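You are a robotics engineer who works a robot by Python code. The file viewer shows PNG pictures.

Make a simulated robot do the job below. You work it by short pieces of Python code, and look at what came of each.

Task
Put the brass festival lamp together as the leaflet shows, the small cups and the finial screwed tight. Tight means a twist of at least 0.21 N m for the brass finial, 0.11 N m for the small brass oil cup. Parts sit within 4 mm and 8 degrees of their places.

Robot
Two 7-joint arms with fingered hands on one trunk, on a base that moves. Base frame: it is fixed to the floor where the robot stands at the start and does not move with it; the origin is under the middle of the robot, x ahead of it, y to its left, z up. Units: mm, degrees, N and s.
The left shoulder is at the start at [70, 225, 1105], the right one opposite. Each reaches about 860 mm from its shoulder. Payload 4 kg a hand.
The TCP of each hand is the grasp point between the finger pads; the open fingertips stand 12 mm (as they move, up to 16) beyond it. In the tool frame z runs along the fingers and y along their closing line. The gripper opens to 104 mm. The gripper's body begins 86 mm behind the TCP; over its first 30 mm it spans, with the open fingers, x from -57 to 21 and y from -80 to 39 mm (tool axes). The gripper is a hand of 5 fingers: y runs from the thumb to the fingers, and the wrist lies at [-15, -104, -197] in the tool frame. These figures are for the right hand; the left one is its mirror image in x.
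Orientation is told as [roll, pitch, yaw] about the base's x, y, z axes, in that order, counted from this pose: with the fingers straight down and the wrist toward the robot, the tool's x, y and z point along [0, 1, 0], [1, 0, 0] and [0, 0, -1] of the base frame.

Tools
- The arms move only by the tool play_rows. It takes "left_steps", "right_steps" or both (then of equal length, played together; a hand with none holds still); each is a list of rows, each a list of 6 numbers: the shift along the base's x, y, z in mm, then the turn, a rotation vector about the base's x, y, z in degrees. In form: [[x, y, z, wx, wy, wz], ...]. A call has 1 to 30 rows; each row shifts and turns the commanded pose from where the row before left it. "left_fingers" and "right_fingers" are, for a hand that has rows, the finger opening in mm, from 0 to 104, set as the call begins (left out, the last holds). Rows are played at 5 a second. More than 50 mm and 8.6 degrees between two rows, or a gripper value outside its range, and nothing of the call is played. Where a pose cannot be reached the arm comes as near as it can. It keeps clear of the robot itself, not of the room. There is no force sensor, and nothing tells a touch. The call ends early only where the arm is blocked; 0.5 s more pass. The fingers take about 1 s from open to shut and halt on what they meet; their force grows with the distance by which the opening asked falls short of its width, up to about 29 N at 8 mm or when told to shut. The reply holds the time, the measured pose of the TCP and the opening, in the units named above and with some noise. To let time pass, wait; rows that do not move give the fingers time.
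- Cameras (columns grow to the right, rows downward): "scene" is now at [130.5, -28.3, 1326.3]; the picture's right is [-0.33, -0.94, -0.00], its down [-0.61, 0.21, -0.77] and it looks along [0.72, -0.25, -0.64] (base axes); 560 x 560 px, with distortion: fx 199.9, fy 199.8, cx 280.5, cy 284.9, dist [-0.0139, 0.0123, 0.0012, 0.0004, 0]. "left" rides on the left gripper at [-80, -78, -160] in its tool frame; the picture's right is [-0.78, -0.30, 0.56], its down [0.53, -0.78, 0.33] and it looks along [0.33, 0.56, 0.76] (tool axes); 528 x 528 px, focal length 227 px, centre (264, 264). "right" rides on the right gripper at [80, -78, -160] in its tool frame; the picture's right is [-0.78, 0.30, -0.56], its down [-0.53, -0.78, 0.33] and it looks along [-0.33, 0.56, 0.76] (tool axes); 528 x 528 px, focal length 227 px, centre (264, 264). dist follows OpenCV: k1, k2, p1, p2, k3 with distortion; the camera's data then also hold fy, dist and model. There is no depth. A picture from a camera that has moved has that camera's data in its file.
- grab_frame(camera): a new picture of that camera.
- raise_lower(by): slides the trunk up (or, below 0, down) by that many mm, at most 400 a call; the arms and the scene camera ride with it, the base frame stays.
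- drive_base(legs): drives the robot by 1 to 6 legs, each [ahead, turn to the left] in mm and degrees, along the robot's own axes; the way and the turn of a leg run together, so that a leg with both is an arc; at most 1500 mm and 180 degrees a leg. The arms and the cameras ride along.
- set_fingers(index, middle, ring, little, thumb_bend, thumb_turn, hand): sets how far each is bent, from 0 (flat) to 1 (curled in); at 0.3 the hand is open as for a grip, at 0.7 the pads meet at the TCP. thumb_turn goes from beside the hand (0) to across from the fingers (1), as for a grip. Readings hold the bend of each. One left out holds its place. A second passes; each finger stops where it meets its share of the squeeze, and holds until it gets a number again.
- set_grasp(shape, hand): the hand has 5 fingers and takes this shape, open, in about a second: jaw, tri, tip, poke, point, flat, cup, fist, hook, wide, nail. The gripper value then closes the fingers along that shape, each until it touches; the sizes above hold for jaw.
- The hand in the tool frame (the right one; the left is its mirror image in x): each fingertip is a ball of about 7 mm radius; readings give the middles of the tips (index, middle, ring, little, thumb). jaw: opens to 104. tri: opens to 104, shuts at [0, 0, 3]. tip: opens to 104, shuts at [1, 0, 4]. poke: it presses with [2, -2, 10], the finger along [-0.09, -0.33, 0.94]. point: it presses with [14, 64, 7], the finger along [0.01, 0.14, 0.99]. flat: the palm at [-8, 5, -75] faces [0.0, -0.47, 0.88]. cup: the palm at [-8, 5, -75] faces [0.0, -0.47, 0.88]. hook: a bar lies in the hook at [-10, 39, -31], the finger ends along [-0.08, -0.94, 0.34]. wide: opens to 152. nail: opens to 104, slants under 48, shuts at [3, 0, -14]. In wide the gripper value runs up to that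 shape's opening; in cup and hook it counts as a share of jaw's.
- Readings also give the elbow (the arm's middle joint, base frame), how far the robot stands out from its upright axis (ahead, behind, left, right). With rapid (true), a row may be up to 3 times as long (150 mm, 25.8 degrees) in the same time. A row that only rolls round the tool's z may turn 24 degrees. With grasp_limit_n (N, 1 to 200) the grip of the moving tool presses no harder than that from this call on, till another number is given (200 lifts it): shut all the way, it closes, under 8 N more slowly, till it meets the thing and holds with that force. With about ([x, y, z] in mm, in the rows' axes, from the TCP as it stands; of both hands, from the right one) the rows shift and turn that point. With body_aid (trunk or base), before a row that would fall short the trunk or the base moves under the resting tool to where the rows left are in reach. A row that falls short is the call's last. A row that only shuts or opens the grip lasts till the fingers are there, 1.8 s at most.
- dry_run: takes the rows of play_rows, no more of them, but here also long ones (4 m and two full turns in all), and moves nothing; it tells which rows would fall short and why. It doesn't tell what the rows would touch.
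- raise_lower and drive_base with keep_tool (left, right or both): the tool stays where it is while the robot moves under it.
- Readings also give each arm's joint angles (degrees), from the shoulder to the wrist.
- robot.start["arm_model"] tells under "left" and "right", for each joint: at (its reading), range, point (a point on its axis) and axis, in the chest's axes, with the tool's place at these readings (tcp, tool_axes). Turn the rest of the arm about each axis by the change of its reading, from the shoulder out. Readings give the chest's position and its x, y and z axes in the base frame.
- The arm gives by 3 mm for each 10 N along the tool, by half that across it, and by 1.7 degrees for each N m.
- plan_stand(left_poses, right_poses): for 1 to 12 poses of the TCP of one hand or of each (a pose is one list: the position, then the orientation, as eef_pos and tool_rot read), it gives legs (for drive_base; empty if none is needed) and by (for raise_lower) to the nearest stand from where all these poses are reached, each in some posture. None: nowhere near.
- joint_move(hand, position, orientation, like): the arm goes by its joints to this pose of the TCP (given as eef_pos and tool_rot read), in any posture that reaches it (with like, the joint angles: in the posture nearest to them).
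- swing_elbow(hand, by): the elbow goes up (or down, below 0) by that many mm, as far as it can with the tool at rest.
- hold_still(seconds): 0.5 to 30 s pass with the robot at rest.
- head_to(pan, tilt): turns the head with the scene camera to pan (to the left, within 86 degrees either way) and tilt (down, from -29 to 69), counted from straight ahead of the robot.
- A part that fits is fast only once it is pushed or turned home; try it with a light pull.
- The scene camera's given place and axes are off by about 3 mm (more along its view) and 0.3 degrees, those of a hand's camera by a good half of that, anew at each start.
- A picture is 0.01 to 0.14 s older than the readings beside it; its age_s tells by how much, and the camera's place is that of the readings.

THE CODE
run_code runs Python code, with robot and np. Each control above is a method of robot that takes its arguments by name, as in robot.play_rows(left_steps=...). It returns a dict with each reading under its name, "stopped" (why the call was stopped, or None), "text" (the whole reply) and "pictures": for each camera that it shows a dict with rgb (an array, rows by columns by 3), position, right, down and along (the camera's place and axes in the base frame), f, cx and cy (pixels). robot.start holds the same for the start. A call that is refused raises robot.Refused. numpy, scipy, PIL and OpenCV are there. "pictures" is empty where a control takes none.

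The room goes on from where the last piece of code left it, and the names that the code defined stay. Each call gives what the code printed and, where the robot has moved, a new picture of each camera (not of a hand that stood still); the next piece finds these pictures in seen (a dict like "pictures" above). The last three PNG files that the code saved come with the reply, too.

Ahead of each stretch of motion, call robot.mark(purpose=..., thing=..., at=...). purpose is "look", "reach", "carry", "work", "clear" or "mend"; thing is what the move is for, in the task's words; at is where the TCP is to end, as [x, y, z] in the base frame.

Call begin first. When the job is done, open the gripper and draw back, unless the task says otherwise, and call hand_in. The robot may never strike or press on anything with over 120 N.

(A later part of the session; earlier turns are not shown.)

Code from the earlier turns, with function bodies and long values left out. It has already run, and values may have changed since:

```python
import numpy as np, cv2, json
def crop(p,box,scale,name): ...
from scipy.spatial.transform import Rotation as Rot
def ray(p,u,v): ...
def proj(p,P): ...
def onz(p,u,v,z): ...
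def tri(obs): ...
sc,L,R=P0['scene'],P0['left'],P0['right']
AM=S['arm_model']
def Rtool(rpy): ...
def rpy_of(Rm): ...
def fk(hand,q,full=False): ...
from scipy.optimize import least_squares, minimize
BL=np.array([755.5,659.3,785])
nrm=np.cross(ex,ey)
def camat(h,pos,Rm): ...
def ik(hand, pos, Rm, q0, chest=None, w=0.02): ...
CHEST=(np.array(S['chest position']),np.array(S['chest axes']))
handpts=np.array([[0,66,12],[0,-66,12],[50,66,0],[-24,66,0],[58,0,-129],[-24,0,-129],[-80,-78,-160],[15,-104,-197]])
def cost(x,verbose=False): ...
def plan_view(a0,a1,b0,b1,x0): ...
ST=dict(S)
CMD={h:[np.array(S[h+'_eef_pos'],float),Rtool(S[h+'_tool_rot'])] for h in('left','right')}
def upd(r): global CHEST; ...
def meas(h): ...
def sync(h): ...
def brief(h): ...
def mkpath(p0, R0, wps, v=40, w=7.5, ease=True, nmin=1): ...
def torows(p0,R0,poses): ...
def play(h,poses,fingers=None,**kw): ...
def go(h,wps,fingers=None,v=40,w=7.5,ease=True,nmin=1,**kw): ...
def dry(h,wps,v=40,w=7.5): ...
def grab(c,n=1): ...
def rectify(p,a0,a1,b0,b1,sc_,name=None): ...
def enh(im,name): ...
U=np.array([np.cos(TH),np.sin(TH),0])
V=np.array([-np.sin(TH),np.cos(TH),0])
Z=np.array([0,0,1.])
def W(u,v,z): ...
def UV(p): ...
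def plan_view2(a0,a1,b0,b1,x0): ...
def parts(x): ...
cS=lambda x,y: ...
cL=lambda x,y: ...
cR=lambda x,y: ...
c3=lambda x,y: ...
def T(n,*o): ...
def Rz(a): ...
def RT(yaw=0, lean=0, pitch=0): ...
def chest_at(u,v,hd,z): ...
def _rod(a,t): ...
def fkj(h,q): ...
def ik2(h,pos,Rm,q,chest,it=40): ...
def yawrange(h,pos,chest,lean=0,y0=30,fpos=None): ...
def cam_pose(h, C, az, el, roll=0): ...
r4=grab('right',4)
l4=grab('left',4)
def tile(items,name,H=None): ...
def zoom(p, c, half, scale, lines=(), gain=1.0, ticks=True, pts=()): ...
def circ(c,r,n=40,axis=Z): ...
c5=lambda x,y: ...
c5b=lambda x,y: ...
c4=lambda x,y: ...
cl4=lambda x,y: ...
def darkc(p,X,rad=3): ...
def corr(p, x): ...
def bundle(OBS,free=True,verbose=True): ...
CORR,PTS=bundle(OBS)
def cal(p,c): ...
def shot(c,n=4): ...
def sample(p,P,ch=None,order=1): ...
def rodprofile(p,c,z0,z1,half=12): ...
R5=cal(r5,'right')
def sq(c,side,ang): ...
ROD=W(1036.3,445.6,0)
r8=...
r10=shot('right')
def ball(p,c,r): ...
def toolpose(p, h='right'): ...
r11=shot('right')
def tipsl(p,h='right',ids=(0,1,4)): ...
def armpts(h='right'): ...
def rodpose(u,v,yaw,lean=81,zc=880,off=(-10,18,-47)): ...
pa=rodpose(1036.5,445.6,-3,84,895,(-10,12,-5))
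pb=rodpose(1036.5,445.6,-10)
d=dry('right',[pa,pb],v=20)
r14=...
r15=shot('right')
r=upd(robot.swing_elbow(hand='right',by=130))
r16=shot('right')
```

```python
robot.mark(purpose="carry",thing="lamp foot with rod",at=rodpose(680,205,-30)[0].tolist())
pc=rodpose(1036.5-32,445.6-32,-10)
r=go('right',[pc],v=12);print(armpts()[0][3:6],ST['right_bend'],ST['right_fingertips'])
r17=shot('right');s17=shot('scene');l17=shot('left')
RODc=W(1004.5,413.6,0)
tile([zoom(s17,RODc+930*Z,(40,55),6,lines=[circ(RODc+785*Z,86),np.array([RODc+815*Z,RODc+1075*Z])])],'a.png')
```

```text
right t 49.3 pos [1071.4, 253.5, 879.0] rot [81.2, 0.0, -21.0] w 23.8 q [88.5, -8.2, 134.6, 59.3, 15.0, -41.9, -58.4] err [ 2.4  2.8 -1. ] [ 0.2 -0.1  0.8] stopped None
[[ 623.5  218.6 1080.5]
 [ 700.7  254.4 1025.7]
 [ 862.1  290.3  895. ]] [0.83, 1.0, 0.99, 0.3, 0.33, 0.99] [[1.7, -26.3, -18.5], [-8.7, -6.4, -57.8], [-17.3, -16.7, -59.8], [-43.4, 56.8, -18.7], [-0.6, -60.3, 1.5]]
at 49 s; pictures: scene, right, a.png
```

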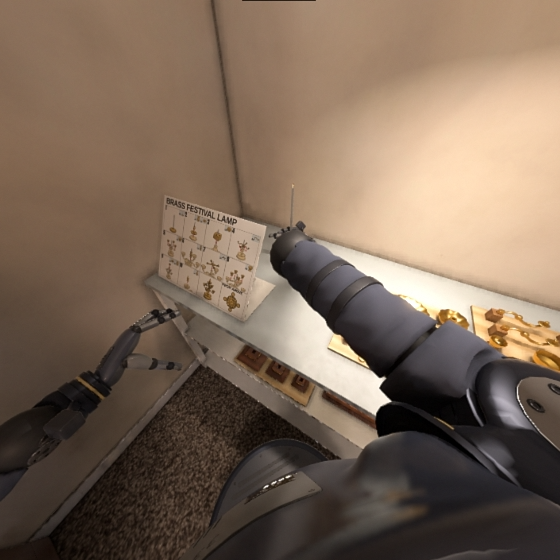

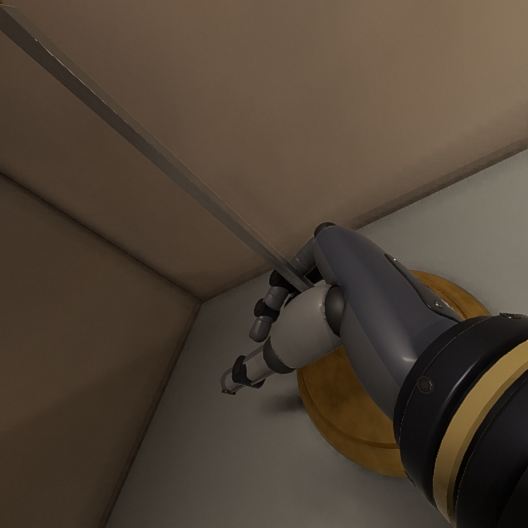

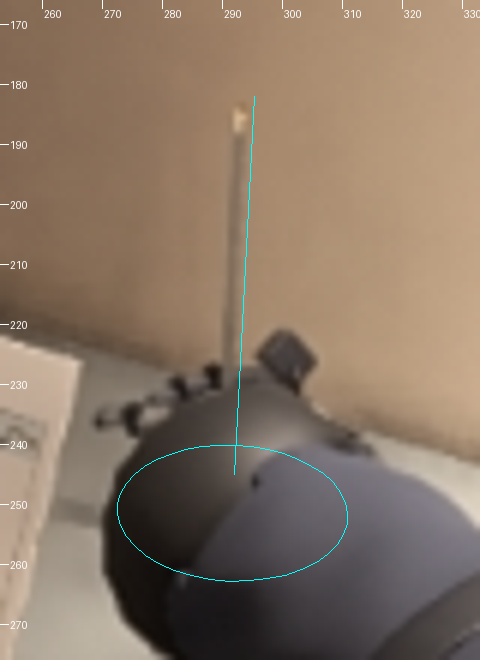

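```python
r=upd(robot.raise_lower(by=105,keep_tool='right'));sync('left');brief('right');print(r['stopped'],armpts()[0][1:6])
r=upd(robot.swing_elbow(hand='right',by=-160));brief('right');print(r['stopped'],armpts()[0][1:6])
```

```text
right t 51.5 pos [1071.3, 253.6, 878.9] rot [81.4, -0.2, -20.9] w 24.6 q [71.3, -0.4, 136.0, 35.1, 28.0, -38.5, -71.4] err [ 2.3  2.9 -1.1] [ 0.3 -0.3  0.9] stopped None
None [[ 465.5  -69.2 1208.6]
 [ 518.1    8.3 1176.7]
 [ 649.9  177.5 1088.6]
 [ 717.2  226.4 1030.9]
 [ 862.5  290.8  892.5]]
right t 54.6 pos [1070.5, 254.9, 879.4] rot [81.4, 0.0, -21.1] w 28.4 q [43.1, 3.6, 27.2, 36.0, 114.0, -9.2, -46.7] err [ 1.5  4.2 -0.6] [ 0.4 -0.1  0.7] stopped None
None [[ 465.   -69.7 1208.7]
 [ 508.4  -17.8 1136.5]
 [ 624.3  108.5  980.4]
 [ 695.6  167.7  939.6]
 [ 861.2  289.2  892.8]]
at 55 s; pictures: scene, right, left
```

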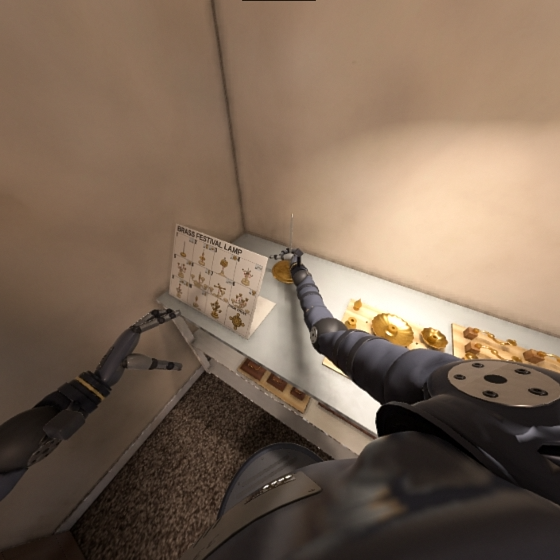

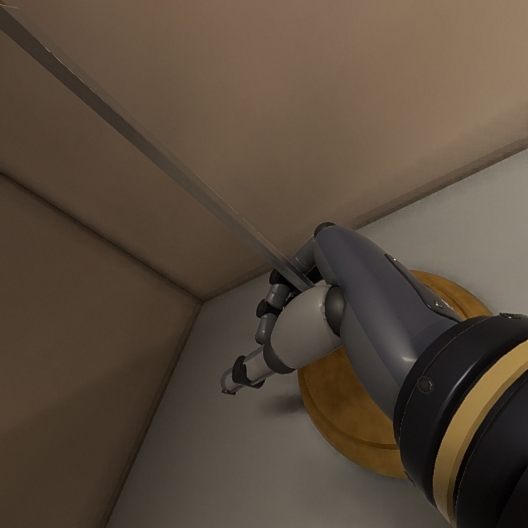

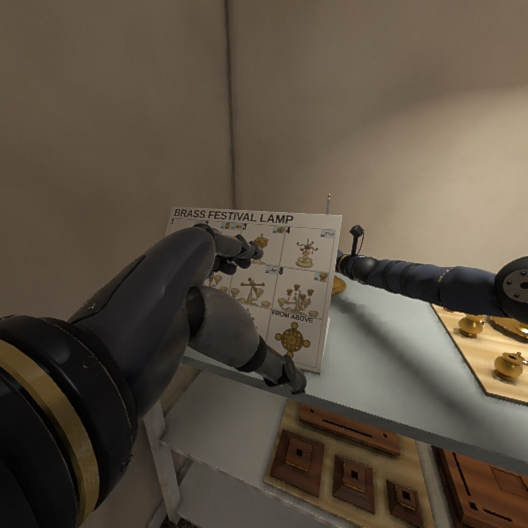

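```python
s18=shot('scene');l18=shot('left');r18=shot('right')
tile([zoom(s18,(292,216),(12,12),16),zoom(l18,(329,196),(12,12),16,gain=1.4)],'a.png')
def brasstip(p,uv,rad=5):
    # topmost brass-coloured blob: centroid by yellowness
    a=p['rgb'].astype(float);y=(a[...,0]+a[...,1])/2-1.45*a[...,2]
    u,v=uv;ys,xs=np.mgrid[int(v)-rad:int(v)+rad+1,int(u)-rad:int(u)+rad+1];w=y[ys,xs];w=np.clip(w-np.median(w)-0.25*(w.max()-np.median(w)),0,None)
    return (p,((xs+.5)*w).sum()/w.sum(),((ys+.5)*w).sum()/w.sum())
t=T('tip',brasstip(s18,(292,215)),brasstip(l18,(329,196)))
pm,Rm=toolpose(r18);print('rod in tool',Rm.T@(t*[1,1,0]+870*Z-pm))
pv=rodpose(860,255,-15);pe=rodpose(680,200,-35)
d=dry('right',[pv,pe],v=20)
if 'every row' in d['text']:
    r=go('right',[pv],v=20,w=4);print(armpts()[0][1:6])
```

```text
tip [ 984.8  414.5 1069.9] [[0.2, 0.2], [-0.2, -0.3]]
rod in tool [-16.7  -3.4 -50.9]
every row is in reach
right fingertips at the last pose, as now bent (base frame): [[688.0, 106.0, 886.0], [681.0, 68.0, 879.0], [670.0, 71.0, 873.0], [749.0, 45.0, 839.0], [688.0, 148.0, 879.0]]
right t 57.4 pos [901.3, 127.1, 879.2] rot [81.2, 0.0, -26.1] w 38.3 q [-2.5, 17.5, -2.7, 97.4, 133.3, 24.2, -30.6] err [ 1.8  2.4 -0.8] [ 0.2 -0.1  0.7] stopped None
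[[ 463.1  -71.4 1208.6]
 [ 485.2  -91.8 1114.3]
 [ 547.4 -122.5  893. ]
 [ 602.4  -38.5  880.4]
 [ 707.2  143.9  893.9]]
at 57 s; pictures: scene, right, a.png
```

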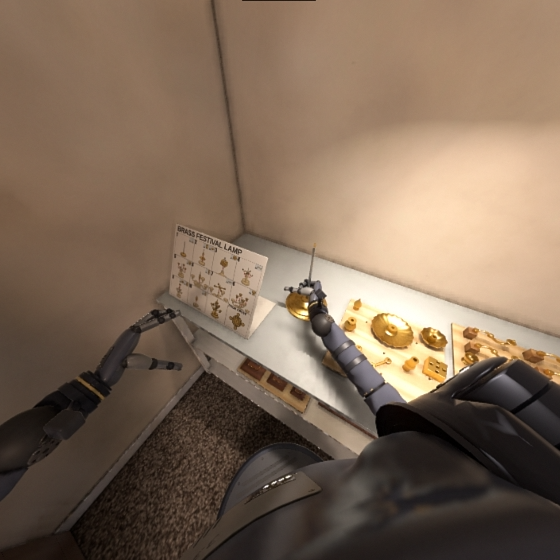

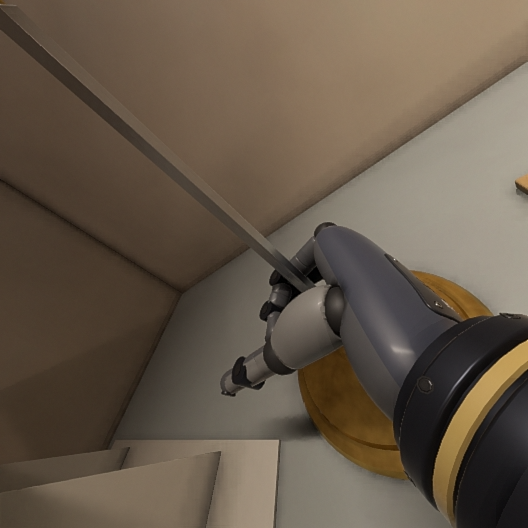

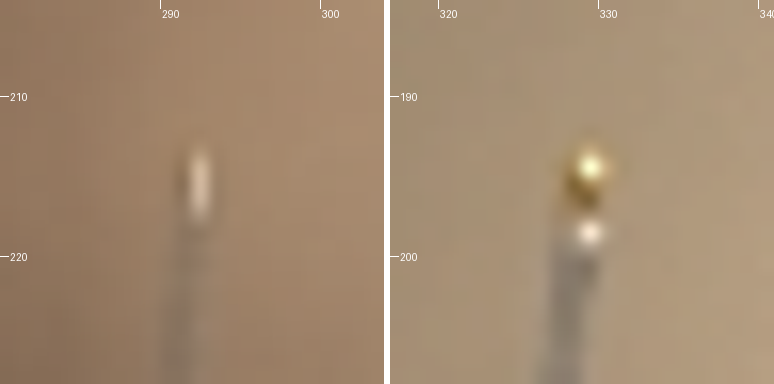

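```python
r19=shot('right');s19=shot('scene');l19=shot('left')
def fitcirc(p,c0,r0,z,angs,win=6,fixr=False,score=None,iters=3,sign=None):
    # fit a level circle at height z to the strongest colour edge along radial lines
    c=np.array(c0,float).copy();c[2]=z;rr=r0
    for it in range(iters):
        s=np.arange(-win,win+.01,0.2);A=np.radians(np.array(angs,float));D=np.cos(A)[:,None]*U+np.sin(A)[:,None]*V
        Pp=c+(rr+s)[None,:,None]*D[:,None,:];col=sample(p,Pp,order=3)
        g=score(col) if score else None
        gr=np.gradient(g,axis=1)*(sign or 1) if g is not None else np.linalg.norm(np.gradient(col,axis=1),axis=2)
        if g is not None and sign is None:gr=np.abs(gr)
        k=gr.argmax(1);E=c+(rr+s[k])[:,None]*D
        f=lambda x:np.linalg.norm(E[:,:2]-x[:2],axis=1)-(r0 if fixr else x[2])
        o=least_squares(f,[c[0],c[1],rr],loss='cauchy',f_scale=0.4);c[:2]=o.x[:2];rr=r0 if fixr else o.x[2]
        win=max(2,win*0.6)
    return c,rr,np.median(np.abs(o.fun))
yel=lambda c:(c[...,0]-c[...,2])/(c.sum(-1)+30)
for nm,p_,c0 in(('r14',r14,W(1036.5,445.6,0)),('r19',r19,W(850,262,0))):
    c,rr,e=fitcirc(p_,c0,86,786,list(range(110,200,4))+list(range(-45,0,4)),win=15,score=yel,sign=-1,iters=4);print(nm,UV(c),rr,e)
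pm,Rm=toolpose(r19);off=Rm.T@(c*[1,1,0]+870*Z-pm);print(off)
RODc=c*[1,1,0]
for z0,z1 in((930,960),(1000,1030)):
    s,pr,az=rodprofile(r19,RODc,z0,z1,10);print(pr[:,2].round().astype(int).tolist());print((pr[:,0]-pr[:,2]).round().astype(int).tolist())
print(az)
tile([zoom(r19,(390,370),(110,120),3,gain=1.4,lines=[circ(c,rr)]),zoom(r19,(100,100),(100,100),3,gain=1.6,lines=[sq(RODc+1040*Z,7.5,0),sq(RODc+1000*Z,7.5,0)])],'a.png')
```

```text
r14 [1034.1  443.8  786. ] 83.58806740280781 0.1920970062411982
r19 [847.2 255.4 786. ] 83.66314609280323 0.2358752271028095
[-18.    3.4 -52.7]
[53, 54, 54, 54, 53, 53, 54, 54, 54, 56, 55, 51, 51, 52, 52, 52, 52, 52, 52, 50, 51, 67, 81, 80, 78, 78, 78, 78, 79, 81, 71, 61, 61, 62, 62, 62, 62, 62, 62, 62, 63]
[24, 24, 24, 24, 25, 25, 25, 25, 25, 24, 23, 20, 19, 18, 18, 18, 18, 18, 18, 19, 20, 23, 26, 28, 29, 29, 29, 29, 29, 29, 30, 30, 30, 30, 30, 31, 31, 31, 31, 31, 31]
[58, 58, 58, 59, 59, 59, 59, 59, 60, 62, 58, 42, 42, 44, 44, 44, 44, 44, 45, 43, 46, 70, 75, 73, 73, 73, 73, 73, 73, 74, 69, 65, 66, 66, 66, 67, 67, 67, 68, 68, 68]
[32, 32, 32, 32, 32, 32, 32, 32, 32, 31, 27, 22, 19, 18, 18, 18, 18, 19, 18, 19, 22, 27, 31, 32, 32, 32, 32, 32, 33, 33, 34, 35, 35, 35, 35, 36, 36, 36, 36, 36, 36]
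-146.05778118515724
at 57 s; pictures: a.png
```

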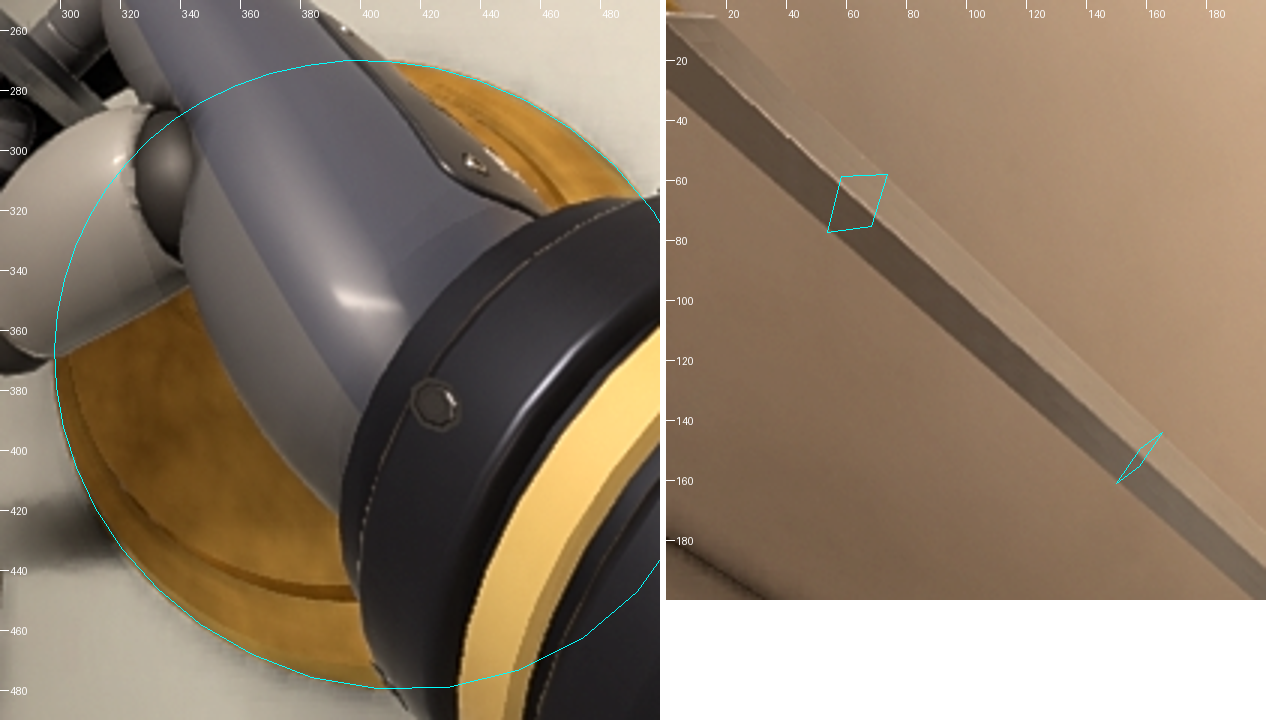

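```python
pe=rodpose(678,203,-27,off=(-18,3.4,-52.7))
robot.mark(purpose="carry",thing="lamp foot with rod",at=pe[0].tolist())
d=dry('right',[pe],v=20)
if 'every row' in d['text']:
    r=go('right',[pe],v=20,w=4);print(armpts()[0][1:6])
    robot.mark(purpose="clear",thing="lamp foot with rod",at=pe[0].tolist())
    r=play('right',[tuple(CMD['right'])],fingers=90);brief('right');print(ST['right_fingertips'],ST['right_shape'])
    r20=shot('right');s20=shot('scene');l20=shot('left')
```

```text
every row is in reach
right fingertips at the last pose, as now bent (base frame): [[687.0, 92.0, 890.0], [695.0, 64.0, 879.0], [685.0, 65.0, 872.0], [765.0, 50.0, 839.0], [689.0, 145.0, 879.0]]
right t 60.0 pos [740.5, 106.3, 877.7] rot [81.1, 0.1, -38.0] w 44.9 q [-19.2, 12.6, -21.4, 115.6, 104.9, 54.5, -14.2] err [ 3.6  1.3 -2.3] [0.1 0.  0.8] stopped None
[[ 463.7  -70.7 1208.4]
 [ 463.3 -109.2 1117.2]
 [ 466.2 -180.9  896.7]
 [ 485.1  -82.5  882.1]
 [ 521.8  124.7  893.3]]
right t 62.2 pos [736.4, 107.0, 879.8] rot [81.1, 0.2, -38.7] w 88.6 q [-19.2, 11.8, -21.8, 115.7, 104.6, 55.2, -14.7] err [-0.5  2.  -0.2] [0.2 0.1 0.1] stopped None
[[6.2, 52.2, 3.7], [-10.7, 51.9, 4.1], [-27.5, 53.4, 0.0], [-43.5, 51.1, -17.4], [0.1, -53.0, 2.8]] jaw
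at 62 s; pictures: scene, right
```

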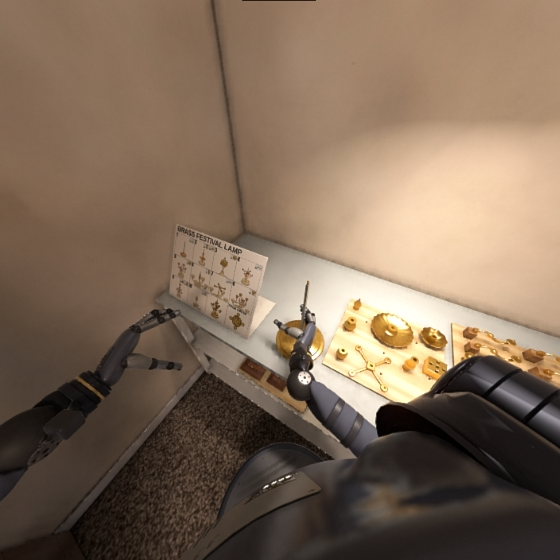

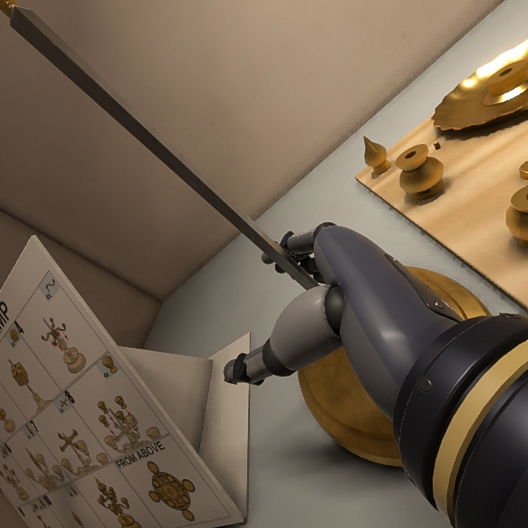

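```python
c,rr,e=fitcirc(r20,W(680,205,0),84,784,list(range(100,190,4))+list(range(-60,-15,4)),win=12,score=yel,sign=-1,iters=4);print(UV(c),rr,e)
RODc=c*[1,1,0]
for z0,z1 in((930,960),(1000,1030)):
    s,pr,az=rodprofile(r20,RODc,z0,z1,10);print(pr[:,2].round().astype(int).tolist())
print(az)
Lc,Rc,R4,L4=cal(L,'left'),cal(R,'right'),cal(r4,'right'),cal(l4,'left')
BD=PTS['bd']*[1,1,0]
def lathe(c,prof): return [circ(c*[1,1,0]+z*Z,r_) for r_,z in prof]
pr=[(13,814.7),(66,812),(18,795)]
tile([zoom(Lc,BD+810*Z,(48,42),6,lines=lathe(BD,pr)),zoom(R4,BD+810*Z,(55,42),6,lines=lathe(BD,pr))],'a.png')
tile([zoom(r20,(465,95),(63,60),6,lines=lathe(BD,pr)),zoom(R5,BD+810*Z,(42,42),6,lines=lathe(BD,pr))],'b.png')
def inplane(p,u,v,x,h='right'):
    pm,Rm=toolpose(p,h);o,d=ray(p,u,v);o=Rm.T@(o-pm);d=Rm.T@d;return o+d*(x-o[0])/d[0]
print('w27 DIP',inplane(r11,261,268,17),'w54 DIP',inplane(r8,264.5,255,17),'PIP',inplane(r8,281,240,19),'w0 DIP',inplane(r10,254,281,17),'PIP',inplane(r10,273,263,19))
print('thumb IP w54',inplane(r8,244,350,9),'w27',inplane(r11,251,333,9),'w0',inplane(r10,255.5,320,9),'w104',inplane(r15,238,371,9))
```

```text
[682.8 202.1 784. ] 84.06655252618539 0.40842354474855824
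[75, 75, 75, 76, 76, 76, 77, 77, 79, 83, 66, 31, 24, 27, 28, 28, 27, 27, 28, 28, 26, 24, 44, 80, 86, 82, 81, 81, 86, 88, 85, 85, 86, 87, 87, 87, 87, 88, 88, 88, 89]
[66, 66, 66, 67, 67, 67, 68, 68, 68, 73, 58, 22, 23, 24, 24, 25, 25, 25, 24, 24, 25, 21, 36, 74, 74, 72, 72, 72, 73, 75, 75, 75, 76, 76, 76, 76, 77, 77, 78, 78, 78]
-160.0197891868165
w27 DIP [ 17.   23.9 -13.7] w54 DIP [ 17.   40.  -10.4] PIP [ 19.   42.5 -35.7] w0 DIP [ 17.   11.8 -10. ] PIP [ 19.   18.2 -36.1]
thumb IP w54 [  9.  -42.8 -18.8] w27 [  9.  -30.9 -20.3] w0 [  9.  -21.  -20.2] w104 [  9.  -56.3 -20.7]
at 62 s; pictures: a.png, b.png
```

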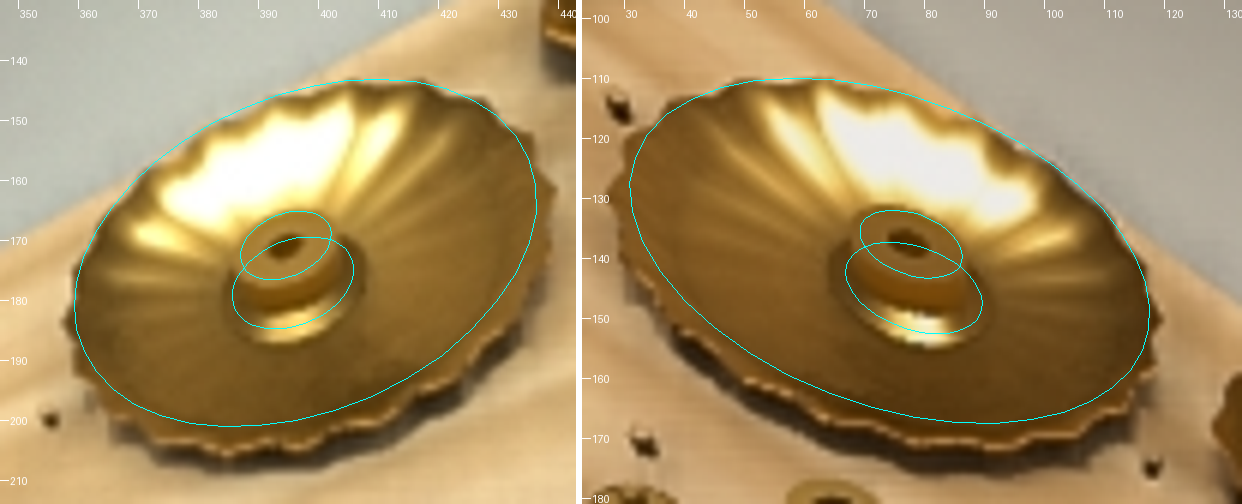

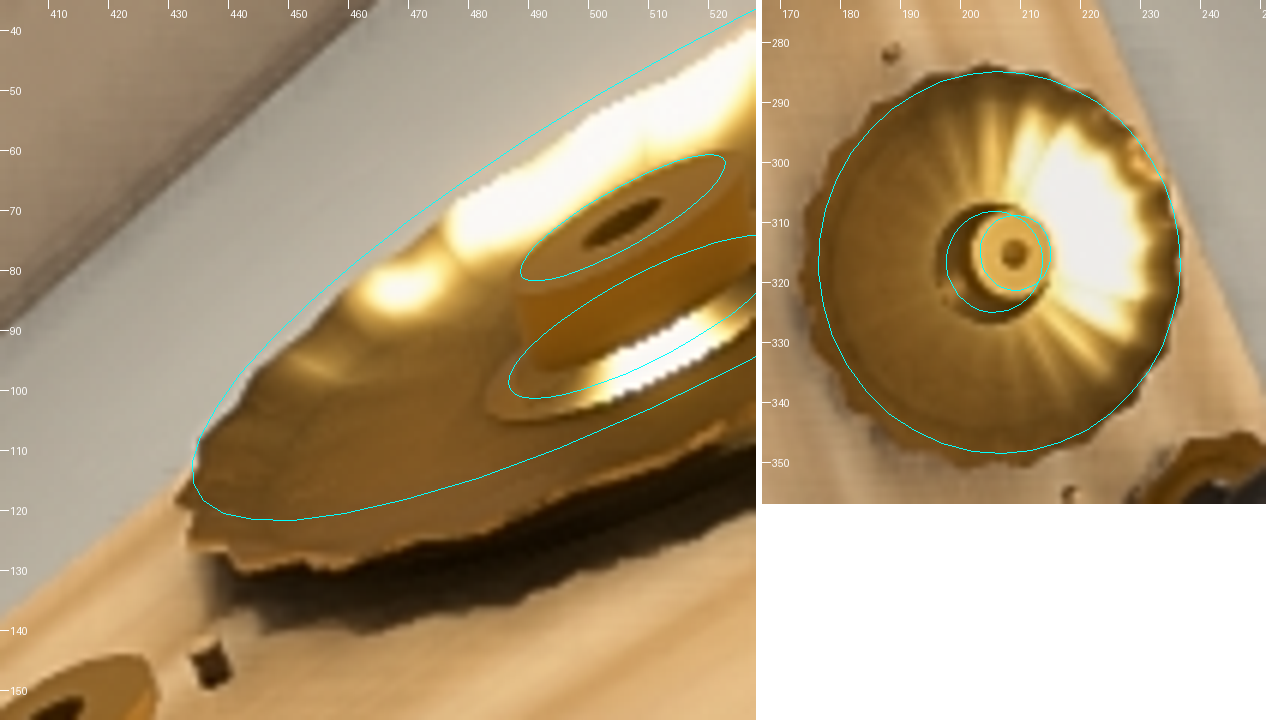

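```python
def simq(h,q,poses,chest=None,wj=np.ones(7),qp=None,kp=0.0,sub=2):
    cp,ca=chest or CHEST;q=np.array(q,float);rg=np.array(AM[h]['range']);out=[]
    mid=rg.mean(1);hw=(rg[:,1]-rg[:,0])/2
    for pos,Rm in poses:
        pc=ca@(pos-cp);Rc=ca@Rm
        for k in range(6):
            T_,Ro,pts,J=fkj(h,q);e=np.r_[pc-T_,Rot.from_matrix(Rc@Ro.T).as_rotvec()*200]
            s=(q-mid)/hw;wt=wj/(1+100*np.abs(s)**40);Jw=J*wt;Ji=Jw.T@np.linalg.inv(Jw@J.T+np.eye(6)*20)
            g=np.radians(qp-q)*kp if (qp is not None and k==0) else np.zeros(7)
            dq=Ji@e+(np.eye(7)-Ji@J)@g;dq*=min(1,0.3/max(1e-9,np.abs(dq).max()))
            q=np.clip(q+np.degrees(dq),rg[:,0]+1,rg[:,1]-1)
        T_,Ro,pts,J=fkj(h,q);out.append((q.copy(),UV(pts@ca+cp),np.linalg.norm(pc-T_)))
    return out
chH=(np.array([233,-50,1204.]),CHEST[1]);chL=(np.array([233,-50,1104.]),CHEST[1]);ch0=(np.array([0,0,1104.7]),np.eye(3))
def fromq(h,q,ch):
    T_,Ro,_,_=fkj(h,q);return T_@ch[1]+ch[0],ch[1].T@Ro
DATA=[('right',[32.7,124.9,-28.6,129.4,102.4,-44.2,26.3],[39.3,31.7,-11.3,59.0,94.9,-19.2,26.8],chH,45,8.3),
('right',[43.1,3.6,27.2,36.0,114.0,-9.2,-46.7],[-2.5,17.5,-2.7,97.4,133.3,24.2,-30.6],chH,20,4),
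('right',[-2.5,17.5,-2.7,97.4,133.3,24.2,-30.6],[-19.2,12.6,-21.4,115.6,104.9,54.5,-14.2],chH,20,4),
('right',[79.8,-3.3,121.7,38.5,21.9,-28.8,-53.9],[88.5,-8.2,134.6,59.3,15.0,-41.9,-58.4],chL,12,7.5),
('left',[81.8,0.7,-44.8,79.7,32.6,-111.1,47.8],[29.8,62.7,-26.1,82.3,72.8,-24.7,21.5],ch0,40,7.5),
('left',[29.8,62.7,-26.1,82.3,72.8,-24.7,21.5],[35.6,62.8,-22.0,82.5,60.0,-59.8,69.9],ch0,40,7.5),
('left',[35.6,62.8,-22.0,82.5,60.0,-59.8,69.9],[14.0,60.6,-37.3,131.0,44.7,-12.0,49.0],ch0,45,7.5)]
for h,q0,q1,ch,v_,w_ in DATA:
    ps=mkpath(*fromq(h,q0,ch),[fromq(h,q1,ch)],v_,w_)
    print(np.array(q1),simq(h,q0,ps,ch)[-1][0])
```

```text
[ 39.3  31.7 -11.3  59.   94.9 -19.2  26.8] [ 39.3  31.5 -10.8  59.   94.4 -19.5  26.8]
[ -2.5  17.5  -2.7  97.4 133.3  24.2 -30.6] [ -2.2  21.5  -6.5  97.4 130.9  27.3 -24.1]
[-19.2  12.6 -21.4 115.6 104.9  54.5 -14.2] [-24.1  -6.7  -7.1 115.6  96.9  33.8 -19.9]
[ 88.5  -8.2 134.6  59.3  15.  -41.9 -58.4] [ 83.8 -11.9 122.8  59.3  18.7 -40.  -49.2]
[ 29.8  62.7 -26.1  82.3  72.8 -24.7  21.5] [ 24.3  37.2  10.1  82.3  57.6 -49.8   2.7]
[ 35.6  62.8 -22.   82.5  60.  -59.8  69.9] [ 35.9  63.1 -22.6  82.5  60.3 -59.5  70.1]
[ 14.   60.6 -37.3 131.   44.7 -12.   49. ] [ 13.5  60.3 -36.7 131.   45.9 -12.3  47.6]
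at 62 s; pictures: none, as the robot has not moved
```

```python
LAMP=W(682.8,202.1,0)
p0,R0_=CMD['right'];zt_=R0_[:,2]
Rd=RT(40,30)
BDg=BD+807*Z-Rd@np.array([1,0,4.])
wps=[(p0-45*zt_+25*Z,R0_),(p0-85*zt_+90*Z+15*U,RT(-15,70)),(W(780,20,990),RT(20,40)),(BDg+70*Z,Rd)]
ps=mkpath(*CMD['right'],wps,40,8)
for (p,Rm),(q,pts,e) in zip(ps,simq('right',ST['right_joint angles'],ps)):
    rod=Rm.T@(LAMP+p[2]*Z-p)
    print(UV(p),q,'elb',pts[3],'wr',pts[5],'rod in tool',rod)
dry('right',wps+[(BDg,Rd)])
for C,az,el in [((420,340,1085),8,-15),((440,370,1085),3,-15)]:
    p,Rm=cam_pose('left',W(*C),az,el)
    ps=mkpath(*CMD['left'],[(p,Rm)]);q,pts,e=simq('left',ST['left_joint angles'],ps)[-1]
    c=camat('left',p,Rm)
    print(UV(p),rpy_of(Rm),q,round(e,1),'elbow',pts[3],'wrist',pts[5])
    print('  px',proj(c,[LAMP+z*Z for z in(790,900,1000,1080,1150)]).round().tolist())
    H=p+handpts@Rm.T;print('  leaflet clear',((H-BL)@nrm).min(),'lamp dist',np.linalg.norm((H-LAMP)[:,:2],axis=1).min())
```

```text
[692.8 239.6 891.2] [-22.   12.7 -21.7 119.7 104.7  55.9 -16. ] elb [ 457.4 -194.8  902.4] wr [510.2 111.3 907.3] rod in tool [ -5.9   8.1 -37.4]
[679.6 212.6 914.5] [-27.5  14.5 -21.5 127.4 105.6  56.9 -18.7] elb [ 450.2 -223.4  915.7] wr [497.9  83.1 931.8] rod in tool [-1.3  7.6 -7.9]
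[678.2 196.  948.1] [-31.   20.1 -17.8 139.  120.5  56.8 -33.1] elb [ 469.8 -252.2  932.3] wr [510.9  51.5 982.7] rod in tool [1.8 2.1 7.1]
[676.8 179.4 981.8] [-34.   28.3 -12.  143.  136.9  60.6 -44. ] elb [ 505.3 -280.   955.9] wr [ 535.6   25.9 1000.5] rod in tool [ 7.9 -0.2 22.1]
[693.3 153.2 984.4] [-44.8  40.5   2.4 143.  149.8  56.4 -42.1] elb [ 547.7 -327.5 1017.4] wr [ 582.8  -19.1 1006. ] rod in tool [ 19.8 -18.4  42.1]
[710.6 126.6 985.5] [-62.1  50.5  22.7 143.  159.8  48.1 -37.6] elb [ 579.2 -360.7 1097.7] wr [ 625.6  -61.  1030.7] rod in tool [ 37.5 -32.5  63.3]
[727.9 100.  986.6] [-65.   50.   41.2 143.  163.   37.5 -44. ] elb [ 577.4 -366.  1110.3] wr [ 666.9  -70.1 1079.4] rod in tool [ 60.7 -40.9  84.3]
[745.2  73.4 987.7] [-65.   42.   59.4 143.  163.   25.1 -47.4] elb [ 537.1 -375.6 1101.3] wr [ 689.2 -106.4 1131.1] rod in tool [ 88.8 -43.2 103.5]
[762.6  46.8 988.9] [-65.   32.7  71.1 143.  163.    6.4 -38.8] elb [ 486.5 -379.6 1090.4] wr [ 685.7 -151.2 1158.6] rod in tool [121.  -39.3 119.6]
[779.9  20.2 990. ] [-65.   28.6  76.  138.  130.5 -18.   -1.1] elb [ 463.8 -378.9 1086.5] wr [ 698.4 -189.8 1161.9] rod in tool [156.3 -29.1 131.3]
[802.3   0.9 965.7] [-65.   41.6  63.  125.9  87.9 -44.8  27.9] elb [ 535.3 -376.1 1101.7] wr [ 761.4 -163.5 1111.9] rod in tool [183.9 -25.7 142.4]
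[824.8 -18.2 941.2] [-64.9  44.4  60.9 117.4  96.  -44.8  13.7] elb [ 550.8 -373.5 1105.9] wr [ 793.7 -180.4 1092.2] rod in tool [212.8 -18.  152. ]
[847.4 -37.4 916.7] [-64.8  48.1  58.4 108.4 103.9 -45.3   0. ] elb [ 570.3 -369.1 1111.6] wr [ 825.6 -196.5 1072.6] rod in tool [242.8  -5.9 159.6]
[869.9 -56.6 892.2] [-64.7  52.6  55.2  99.  112.  -46.3 -13.4] elb [ 593.5 -362.  1119. ] wr [ 857.2 -211.7 1053.1] rod in tool [273.2  10.7 164.9]
[881.1 -66.2 880. ] [-64.6  55.2  53.2  94.  116.2 -46.8 -20.1] elb [ 606.5 -357.2 1123.3] wr [ 872.9 -218.9 1043.3] rod in tool [288.4  20.6 166.5]
right hand would fall short: row 4, 5, 6, 7, 8, 9, 10 (row 4: joint 4 at its end (1 is at the shoulder); short by 18.0 mm and 4.0 degrees; another posture of the arm reaches the last pose; with body_aid the robot looks for a place from which the rows are in reach)
right fingertips at the last pose, as now bent (base frame): [[890.0, -213.0, 808.0], [897.0, -226.0, 800.0], [906.0, -241.0, 795.0], [916.0, -260.0, 802.0], [801.0, -268.0, 807.0]]
[ 595.   360.8 1001.2] [-49.3 -37.4  18. ] [ 43.8  33.1 -65.  106.6  53.8  -9.2  36.3] 0.0 elbow [  73.1  445.8 1008.5] wrist [ 382.1  422.2 1031. ]
  px [[391.0, 427.0], [404.0, 358.0], [418.0, 282.0], [432.0, 208.0], [446.0, 133.0]]
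  leaflet clear 77.02369828126126 lamp dist 171.4787438293402
[ 616.2  375.5 1001.2] [-49.3 -37.4  13. ] [ 69.8  33.  -94.8  97.2  67.   10.4  40.7] 0.0 elbow [ 111.5  498.  1108.1] wrist [ 409.4  455.2 1031. ]
  px [[399.0, 433.0], [414.0, 362.0], [429.0, 284.0], [444.0, 208.0], [460.0, 130.0]]
  leaflet clear 54.11983088125297 lamp dist 177.9745036842583
at 62 s; pictures: scene
```

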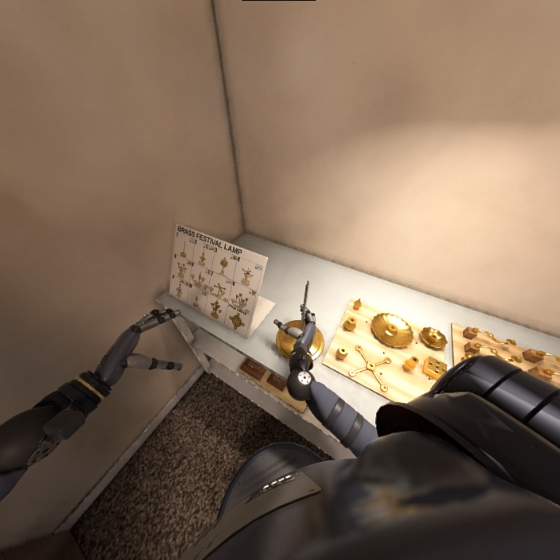

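```python
def go2(wl,wr,lf=None,rf=None,v=40,w=7.5,**kw):
    pl=mkpath(*CMD['left'],wl,v,w);pr=mkpath(*CMD['right'],wr,v,w);n=max(len(pl),len(pr))
    pl+=[pl[-1]]*(n-len(pl));pr+=[pr[-1]]*(n-len(pr))
    for i in range(0,n,30):
        a=dict(left_steps=torows(*CMD['left'],pl[i:i+30]),right_steps=torows(*CMD['right'],pr[i:i+30]))
        if i==0 and lf is not None:a['left_fingers']=lf
        if i==0 and rf is not None:a['right_fingers']=rf
        r=upd(robot.play_rows(**a,**kw));CMD['left']=list(pl[i:i+30][-1]);CMD['right']=list(pr[i:i+30][-1])
        if r['stopped']:print('STOPPED',r['stopped'],r['text']);sync('left');sync('right');break
    brief('left');brief('right');return r
OBSP=cam_pose('left',W(420,345,1085),8,-15)
w1=[(p0-30*zt_+15*Z,R0_),(p0-55*zt_+50*Z,RT(-22,74))]
o=simq('right',ST['right_joint angles'],mkpath(*CMD['right'],w1,25));q1=o[-1][0];print(q1)
pm,Rm=w1[-1];print('rod in tool',Rm.T@(LAMP+pm[2]*Z-pm))
ch32=chest_at(238.5,-1,32,1208)
p1,R1=fromq('right',q1,ch32);print(UV(p1))
Rd=RT(15,30);BDg=BD+807*Z-Rd@np.array([1,0,4.])
wps=[(W(800,-10,950),RT(-15,50)),(BDg+60*Z,Rd),(BDg,Rd),(BDg+120*Z,Rd),(LAMP+1110*Z-90*V+50*U,RT(50,30)),(LAMP+1110*Z,RT(60,30)),(LAMP+830*Z,RT(60,30))]
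ps=mkpath(p1,R1,wps,40,8)
for (p,Rm),(q,pts,e) in list(zip(ps,simq('right',q1,ps,ch32)))[::2]:
    print(UV(p),q,'elb',pts[3],'wr',pts[5],round(e,1))
ql=simq('left',ST['left_joint angles'],mkpath(*CMD['left'],[OBSP]))[-1][0]
for hd in (50,44,38,32):
    ql,pts,e=simq('left',ql,[OBSP],chest_at(238.5,-1,hd,1208))[-1]
print(ql,pts[3],e)
```

```text
[-28.8  18.3 -19.8 137.2 120.1  58.9 -34.8]
rod in tool [0.  8.1 0.1]
[721.5  15.6 937.4]
[729.6  12.9 938.7] [-28.1  22.2 -17.6 138.6 127.4  58.7 -38.9] elb [ 371.4 -323.3  927.4] wr [522.8 -58.5 985.7] 0.0
[761.9   2.4 943.9] [-24.8  40.8  -8.5 140.8 157.1  58.7 -49.6] elb [ 455.9 -382.1  971.4] wr [ 579.5 -101.6 1021.4] 0.0
[794.2  -8.1 949.1] [ 47.4  86.7 -84.3 136.9 163.   53.4 -18. ] elb [ 616.2 -417.2 1183.4] wr [ 642.7 -135.1 1056.1] 17.5
[828.9 -30.5 921.1] [ 106.6   88.8 -141.6  124.9  163.    31.3  -33. ] elb [ 611.1 -422.  1198.7] wr [ 705.8 -169.  1045.3] 17.0
[864.2 -55.6 885.7] [ 117.2   84.5 -146.   110.7  163.    13.1  -43.2] elb [ 629.1 -408.  1213.1] wr [ 786.2 -184.2 1065.7] 79.8
[880.  -66.8 826.1] [ 100.7   74.8 -145.5   97.9  162.9    5.1  -28.3] elb [ 668.  -369.6 1210.1] wr [ 808.  -201.7  989.5] 0.0
[880.  -66.8 873.1] [ 126.2   87.2 -146.   106.   163.     0.6  -38.7] elb [ 618.2 -416.8 1210.9] wr [ 818.4 -203.8 1105.9] 153.5
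[868.8 -53.1 943.7] [ 126.3   87.5 -146.   109.8   78.9  -24.9   51.1] elb [ 617.1 -417.7 1210. ] wr [ 803.1 -191.2 1107.1] 0.0
[829.   -4.8 992.3] [ 133.4   84.1 -145.9  115.9   86.3  -30.6   46.3] elb [ 627.5 -408.7 1227. ] wr [ 786.9 -151.8 1155.7] 0.0
[ 789.2   43.5 1041. ] [ 139.    76.  -145.8  119.3   96.6  -32.    42.3] elb [ 646.1 -385.7 1265.8] wr [ 771.9 -108.4 1204.4] 0.0
[ 749.5   91.9 1089.6] [ 143.8   64.3 -145.6  119.8  112.7  -30.1   34.6] elb [ 659.9 -347.6 1322.2] wr [ 757.3  -60.8 1253. ] 0.0
[ 710.4  152.4 1110. ] [ 143.5   48.8 -145.   117.7  131.7  -23.1   23.1] elb [ 669.5 -280.4 1380.2] wr [ 740.6    2.5 1273.4] 0.0
[ 682.8  202.1 1087.6] [ 138.    37.2 -143.9  115.1  145.5  -15.7   11.4] elb [ 680.9 -213.9 1397.9] wr [ 727.2   55.8 1251. ] 0.0
[ 682.8  202.1 1008.4] [ 127.    36.1 -145.6  115.3  133.8   -5.9   15.9] elb [ 708.4 -190.8 1359.7] wr [ 727.2   55.8 1171.7] 0.0
[682.8 202.1 929.1] [ 115.1   33.7 -146.   111.7  138.1    2.5    5.3] elb [ 730.4 -163.4 1312.5] wr [ 726.5   59.1 1095.8] 7.9
[682.8 202.1 849.8] [ 101.6   32.1 -145.1  104.8  130.5    7.6    6.3] elb [ 744.7 -145.  1249.5] wr [ 727.2   55.8 1013.2] 0.0
[  5.2  51.9 -24.7 124.1  39.3 -11.1  47. ] [  75.   462.4 1000.2] 5.4883343846618145e-12
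at 62 s; pictures: none, as the robot has not moved
```

```python
def postures(h,pos,Rm,chest=None,seeds=None,n=40):
    chest=chest or CHEST;out=[];rg=np.array(AM[h]['range']);rs=np.random.default_rng(1)
    for k in range(n):
        q0=np.array([rs.uniform(-10,110),rs.uniform(10,110),rs.uniform(-90,40),90,rs.uniform(0,130),-50,rs.uniform(-100,100)])
        q,pts,e=simq(h,q0,[(pos,Rm)]*5,chest)[-1]
        T_,Ro,_,_=fkj(h,q)
        if e<1 and Rot.from_matrix(chest[1]@Rm@Ro.T).magnitude()<0.01 and q[5]<0 and not any(np.abs(q-o[0]).max()<12 for o in out):out.append((q,pts))
    out.sort(key=lambda o:o[1][3][2]);return out
for q,pts in postures('right',BDg+70*Z,Rd,ch32):print(q,pts[3])
print()
for q,pts in postures('right',LAMP+1110*Z,RT(60,30),ch32):print(q,pts[3])
```

```text
[ 16.6   7.5  40.7 103.7  33.  -93.1  -4.7] [ 537.9 -145.5  900.6]
[  2.   30.3  22.5 103.7  51.7 -73.9  16.2] [ 532.4 -286.6  927.9]
[  40.    -9.9   66.6  103.7    5.5 -103.5  -34.1] [580.3  -6.9 961.6]
[ -4.5  46.5  12.1 103.7  60.4 -59.   27.1] [ 547.  -358.9  983.1]
[ -7.4  60.1   2.8 103.7  66.  -46.   35.3] [ 567.5 -398.3 1043.1]
[  3.5  79.7 -24.7 103.7  70.8 -26.2  48.4] [ 607.  -416.9 1142.1]
[ 17.4  82.9 -41.7 103.7  70.8 -22.4  51.7] [ 615.3 -414.9 1161.2]
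[ 42.5  84.8 -69.4 103.7  70.3 -19.2  54.9] [ 622.4 -411.7 1177.1]
[ 65.1  85.1 -93.6 103.7  69.6 -17.2  57.2] [ 626.7 -409.1 1186.8]

[  46.7   11.8  -11.2  114.4   59.2 -109.9   32.7] [ 661.9  -77.  1000.3]
[ 54.8  32.1 -29.9 114.4  74.3 -88.8  41.8] [ 711.2 -167.7 1058.3]
[ 65.3  42.8 -46.  114.4  82.3 -74.8  44.8] [ 729.  -211.7 1115.6]
[ 79.4  49.6 -64.6 114.4  89.3 -62.3  45.7] [ 734.8 -238.6 1174.7]
[ 92.6  52.2 -81.1 114.4  94.9 -53.1  45.3] [ 733.  -250.3 1221.1]
[-47.7 135.7  48.9 114.4 124.3 -25.7  30.1] [ 695.4 -239.4 1364.7]
[-42.4 139.6  41.4 114.4 136.5 -21.2  20.6] [ 682.7 -228.6 1390.1]
at 62 s; pictures: none, as the robot has not moved
```

```python
robot.mark(purpose="clear",thing="lamp foot with rod",at=w1[-1][0].tolist())
r=go2([OBSP],w1,v=28)
robot.mark(purpose="reach",thing="large dish",at=BDg.tolist())
r=upd(robot.drive_base(legs=[[0,-23]],keep_tool='left'));sync('right');brief('left');brief('right');print(r['robot x, y, heading'],r['stopped'])
r=upd(robot.head_to(pan=-22,tilt=48))
r=upd(robot.set_grasp(shape='tip',hand='right'));print(ST['right_fingertips'],ST['right_bend'],ST['right_width'])
qa=np.array(ST['right_joint angles']);qb=simq('right',[-5,53,7,104,63,-52,31],[(BDg+100*Z,Rd)]*4)[-1][0];print(qb)
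for a in np.linspace(0,1,9):
    q=qa+a*(qb-qa);p,Rm=fromq('right',q,CHEST);pts=UV(fkj('right',q)[2]@CHEST[1]+CHEST[0])
    print(UV(p),'low',(p+np.array(ST['right_fingertips'])@Rm.T)[:,2].min().round(),'elb',pts[3],'wr',pts[5])
```

```text
left t 64.2 pos [655.6, 234.4, 1003.6] rot [-49.0, -37.1, 17.8] w 103.8 q [44.4, 33.6, -65.0, 106.8, 55.2, -9.6, 35.6] err [-1.6 -2.   2.4] [ 0.1  0.3 -0.1] stopped None
right t 64.2 pos [703.8, 62.2, 940.3] rot [74.1, 0.3, -33.7] w 88.9 q [-28.8, 18.6, -19.8, 137.4, 120.4, 58.9, -34.8] err [ 0.9 -0.4  1.7] [0.2 0.2 0.1] stopped None
left t 68.2 pos [652.0, 237.7, 1003.9] rot [-49.2, -37.4, 18.2] w 103.8 q [5.6, 51.9, -25.0, 124.3, 40.4, -11.2, 45.8] err [-5.2  1.3  2.7] [ 0.1 -0.   0.2] stopped None
right t 68.2 pos [710.1, -127.4, 938.5] rot [74.0, 0.2, -56.5] w 88.9 q [-28.8, 18.6, -19.8, 137.3, 120.4, 58.9, -34.6] err [0. 0. 0.] [0. 0. 0.] stopped None
[234.0, -50.0, 20.8] None
[[-0.6, 58.7, 2.0], [-8.1, -3.3, -43.1], [-24.3, -6.3, -50.3], [-36.0, -10.0, -56.8], [0.1, -60.0, 1.8]] [0.3, 0.9, 0.92, 0.92, 0.33, 0.97] 98.3
[ -7.6  55.7  11.2 106.5  64.9 -55.1  33.9]
[721.2  20.6 938.9] low 920.0 elb [ 358.3 -309.4  924.3] wr [510.9 -44.4 979. ]
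[744.8  42.2 976.1] low 945.0 elb [ 387.6 -321.9  926.7] wr [544.3 -56.6 966.2]
[754.1  65.2 998.4] low 963.0 elb [ 416.7 -333.4  932.3] wr [581.2 -71.4 959.3]
[ 757.4   83.3 1001.5] low 970.0 elb [ 445.1 -344.2  940.9] wr [620.7 -88.7 959.3]
[763.6  89.9 987. ] low 958.0 elb [ 472.4 -354.1  952.5] wr [ 661.3 -108.1  966.7]
[778.8  79.8 961.2] low 934.0 elb [ 498.2 -363.3  966.9] wr [ 701.9 -129.3  981.8]
[805.4  49.8 933.6] low 913.0 elb [ 522.2 -371.8  984.1] wr [ 740.8 -152.2 1004.9]
[841.1   0.  913.9] low 903.0 elb [ 544.  -379.7 1003.8] wr [ 776.6 -176.4 1035.6]
[880.  -66.8 909.9] low 908.0 elb [ 563.2 -386.9 1025.8] wr [ 807.9 -201.6 1073.3]
at 70 s; pictures: scene, right, left
```

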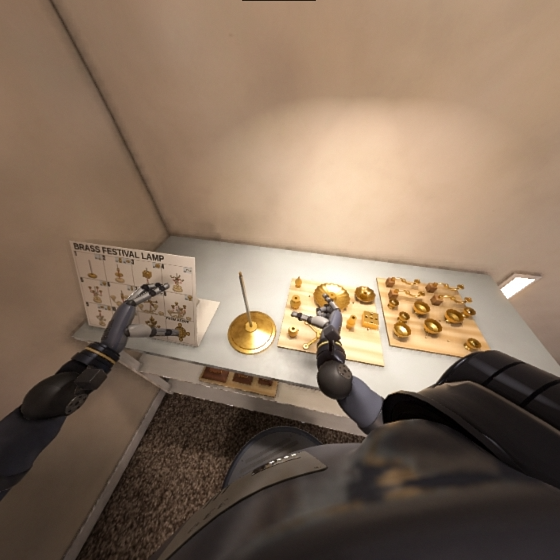

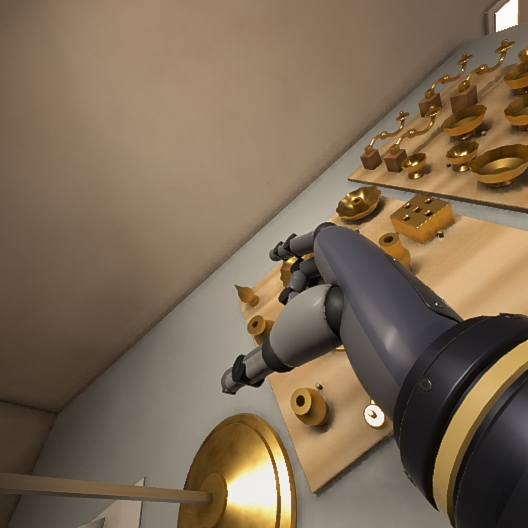

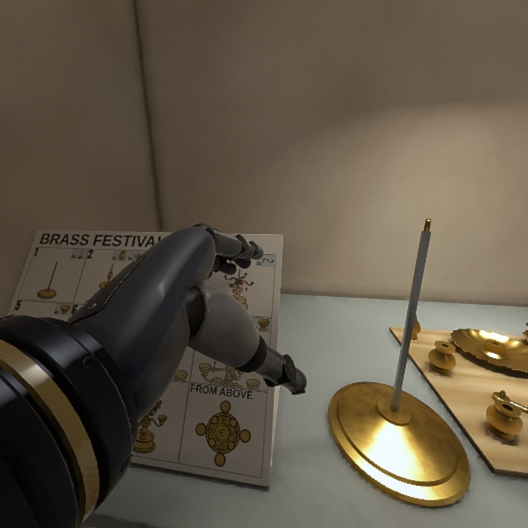

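```python
CMD['left']=list(meas('left'))
r21=shot('right');l21=shot('left');s21=shot('scene')
pp=BDg+70*Z
r=upd(robot.joint_move(hand='right',position=pp.tolist(),orientation=rpy_of(Rd).tolist(),like=[float(x) for x in qb]))
CMD['right']=[pp.copy(),Rd.copy()];brief('right');print(armpts()[0][3])
r22=shot('right');l22=shot('left')
pr=[(14.3,814.7),(70,807.5),(5.4,814.7)]
tile([zoom(r22,BD+810*Z,(70,70),5,lines=lathe(BD,pr)+tipsl(r22,ids=(0,4))),zoom(l21,(427,232),(16,24),14,pts=[LAMP+1075*Z],gain=1.3)],'a.png')
```

```text
right t 73.3 pos [847.8, -245.6, 880.0] rot [30.0, 0.0, 3.2] w 98.4 q [-8.0, 53.5, 9.1, 103.8, 63.8, -52.0, 31.1] err [ 0.  -0.3  0. ] [ 0. -0.  0.] stopped None
[ 556.9 -382.  1014.9]
at 73 s; pictures: scene, right, a.png
```

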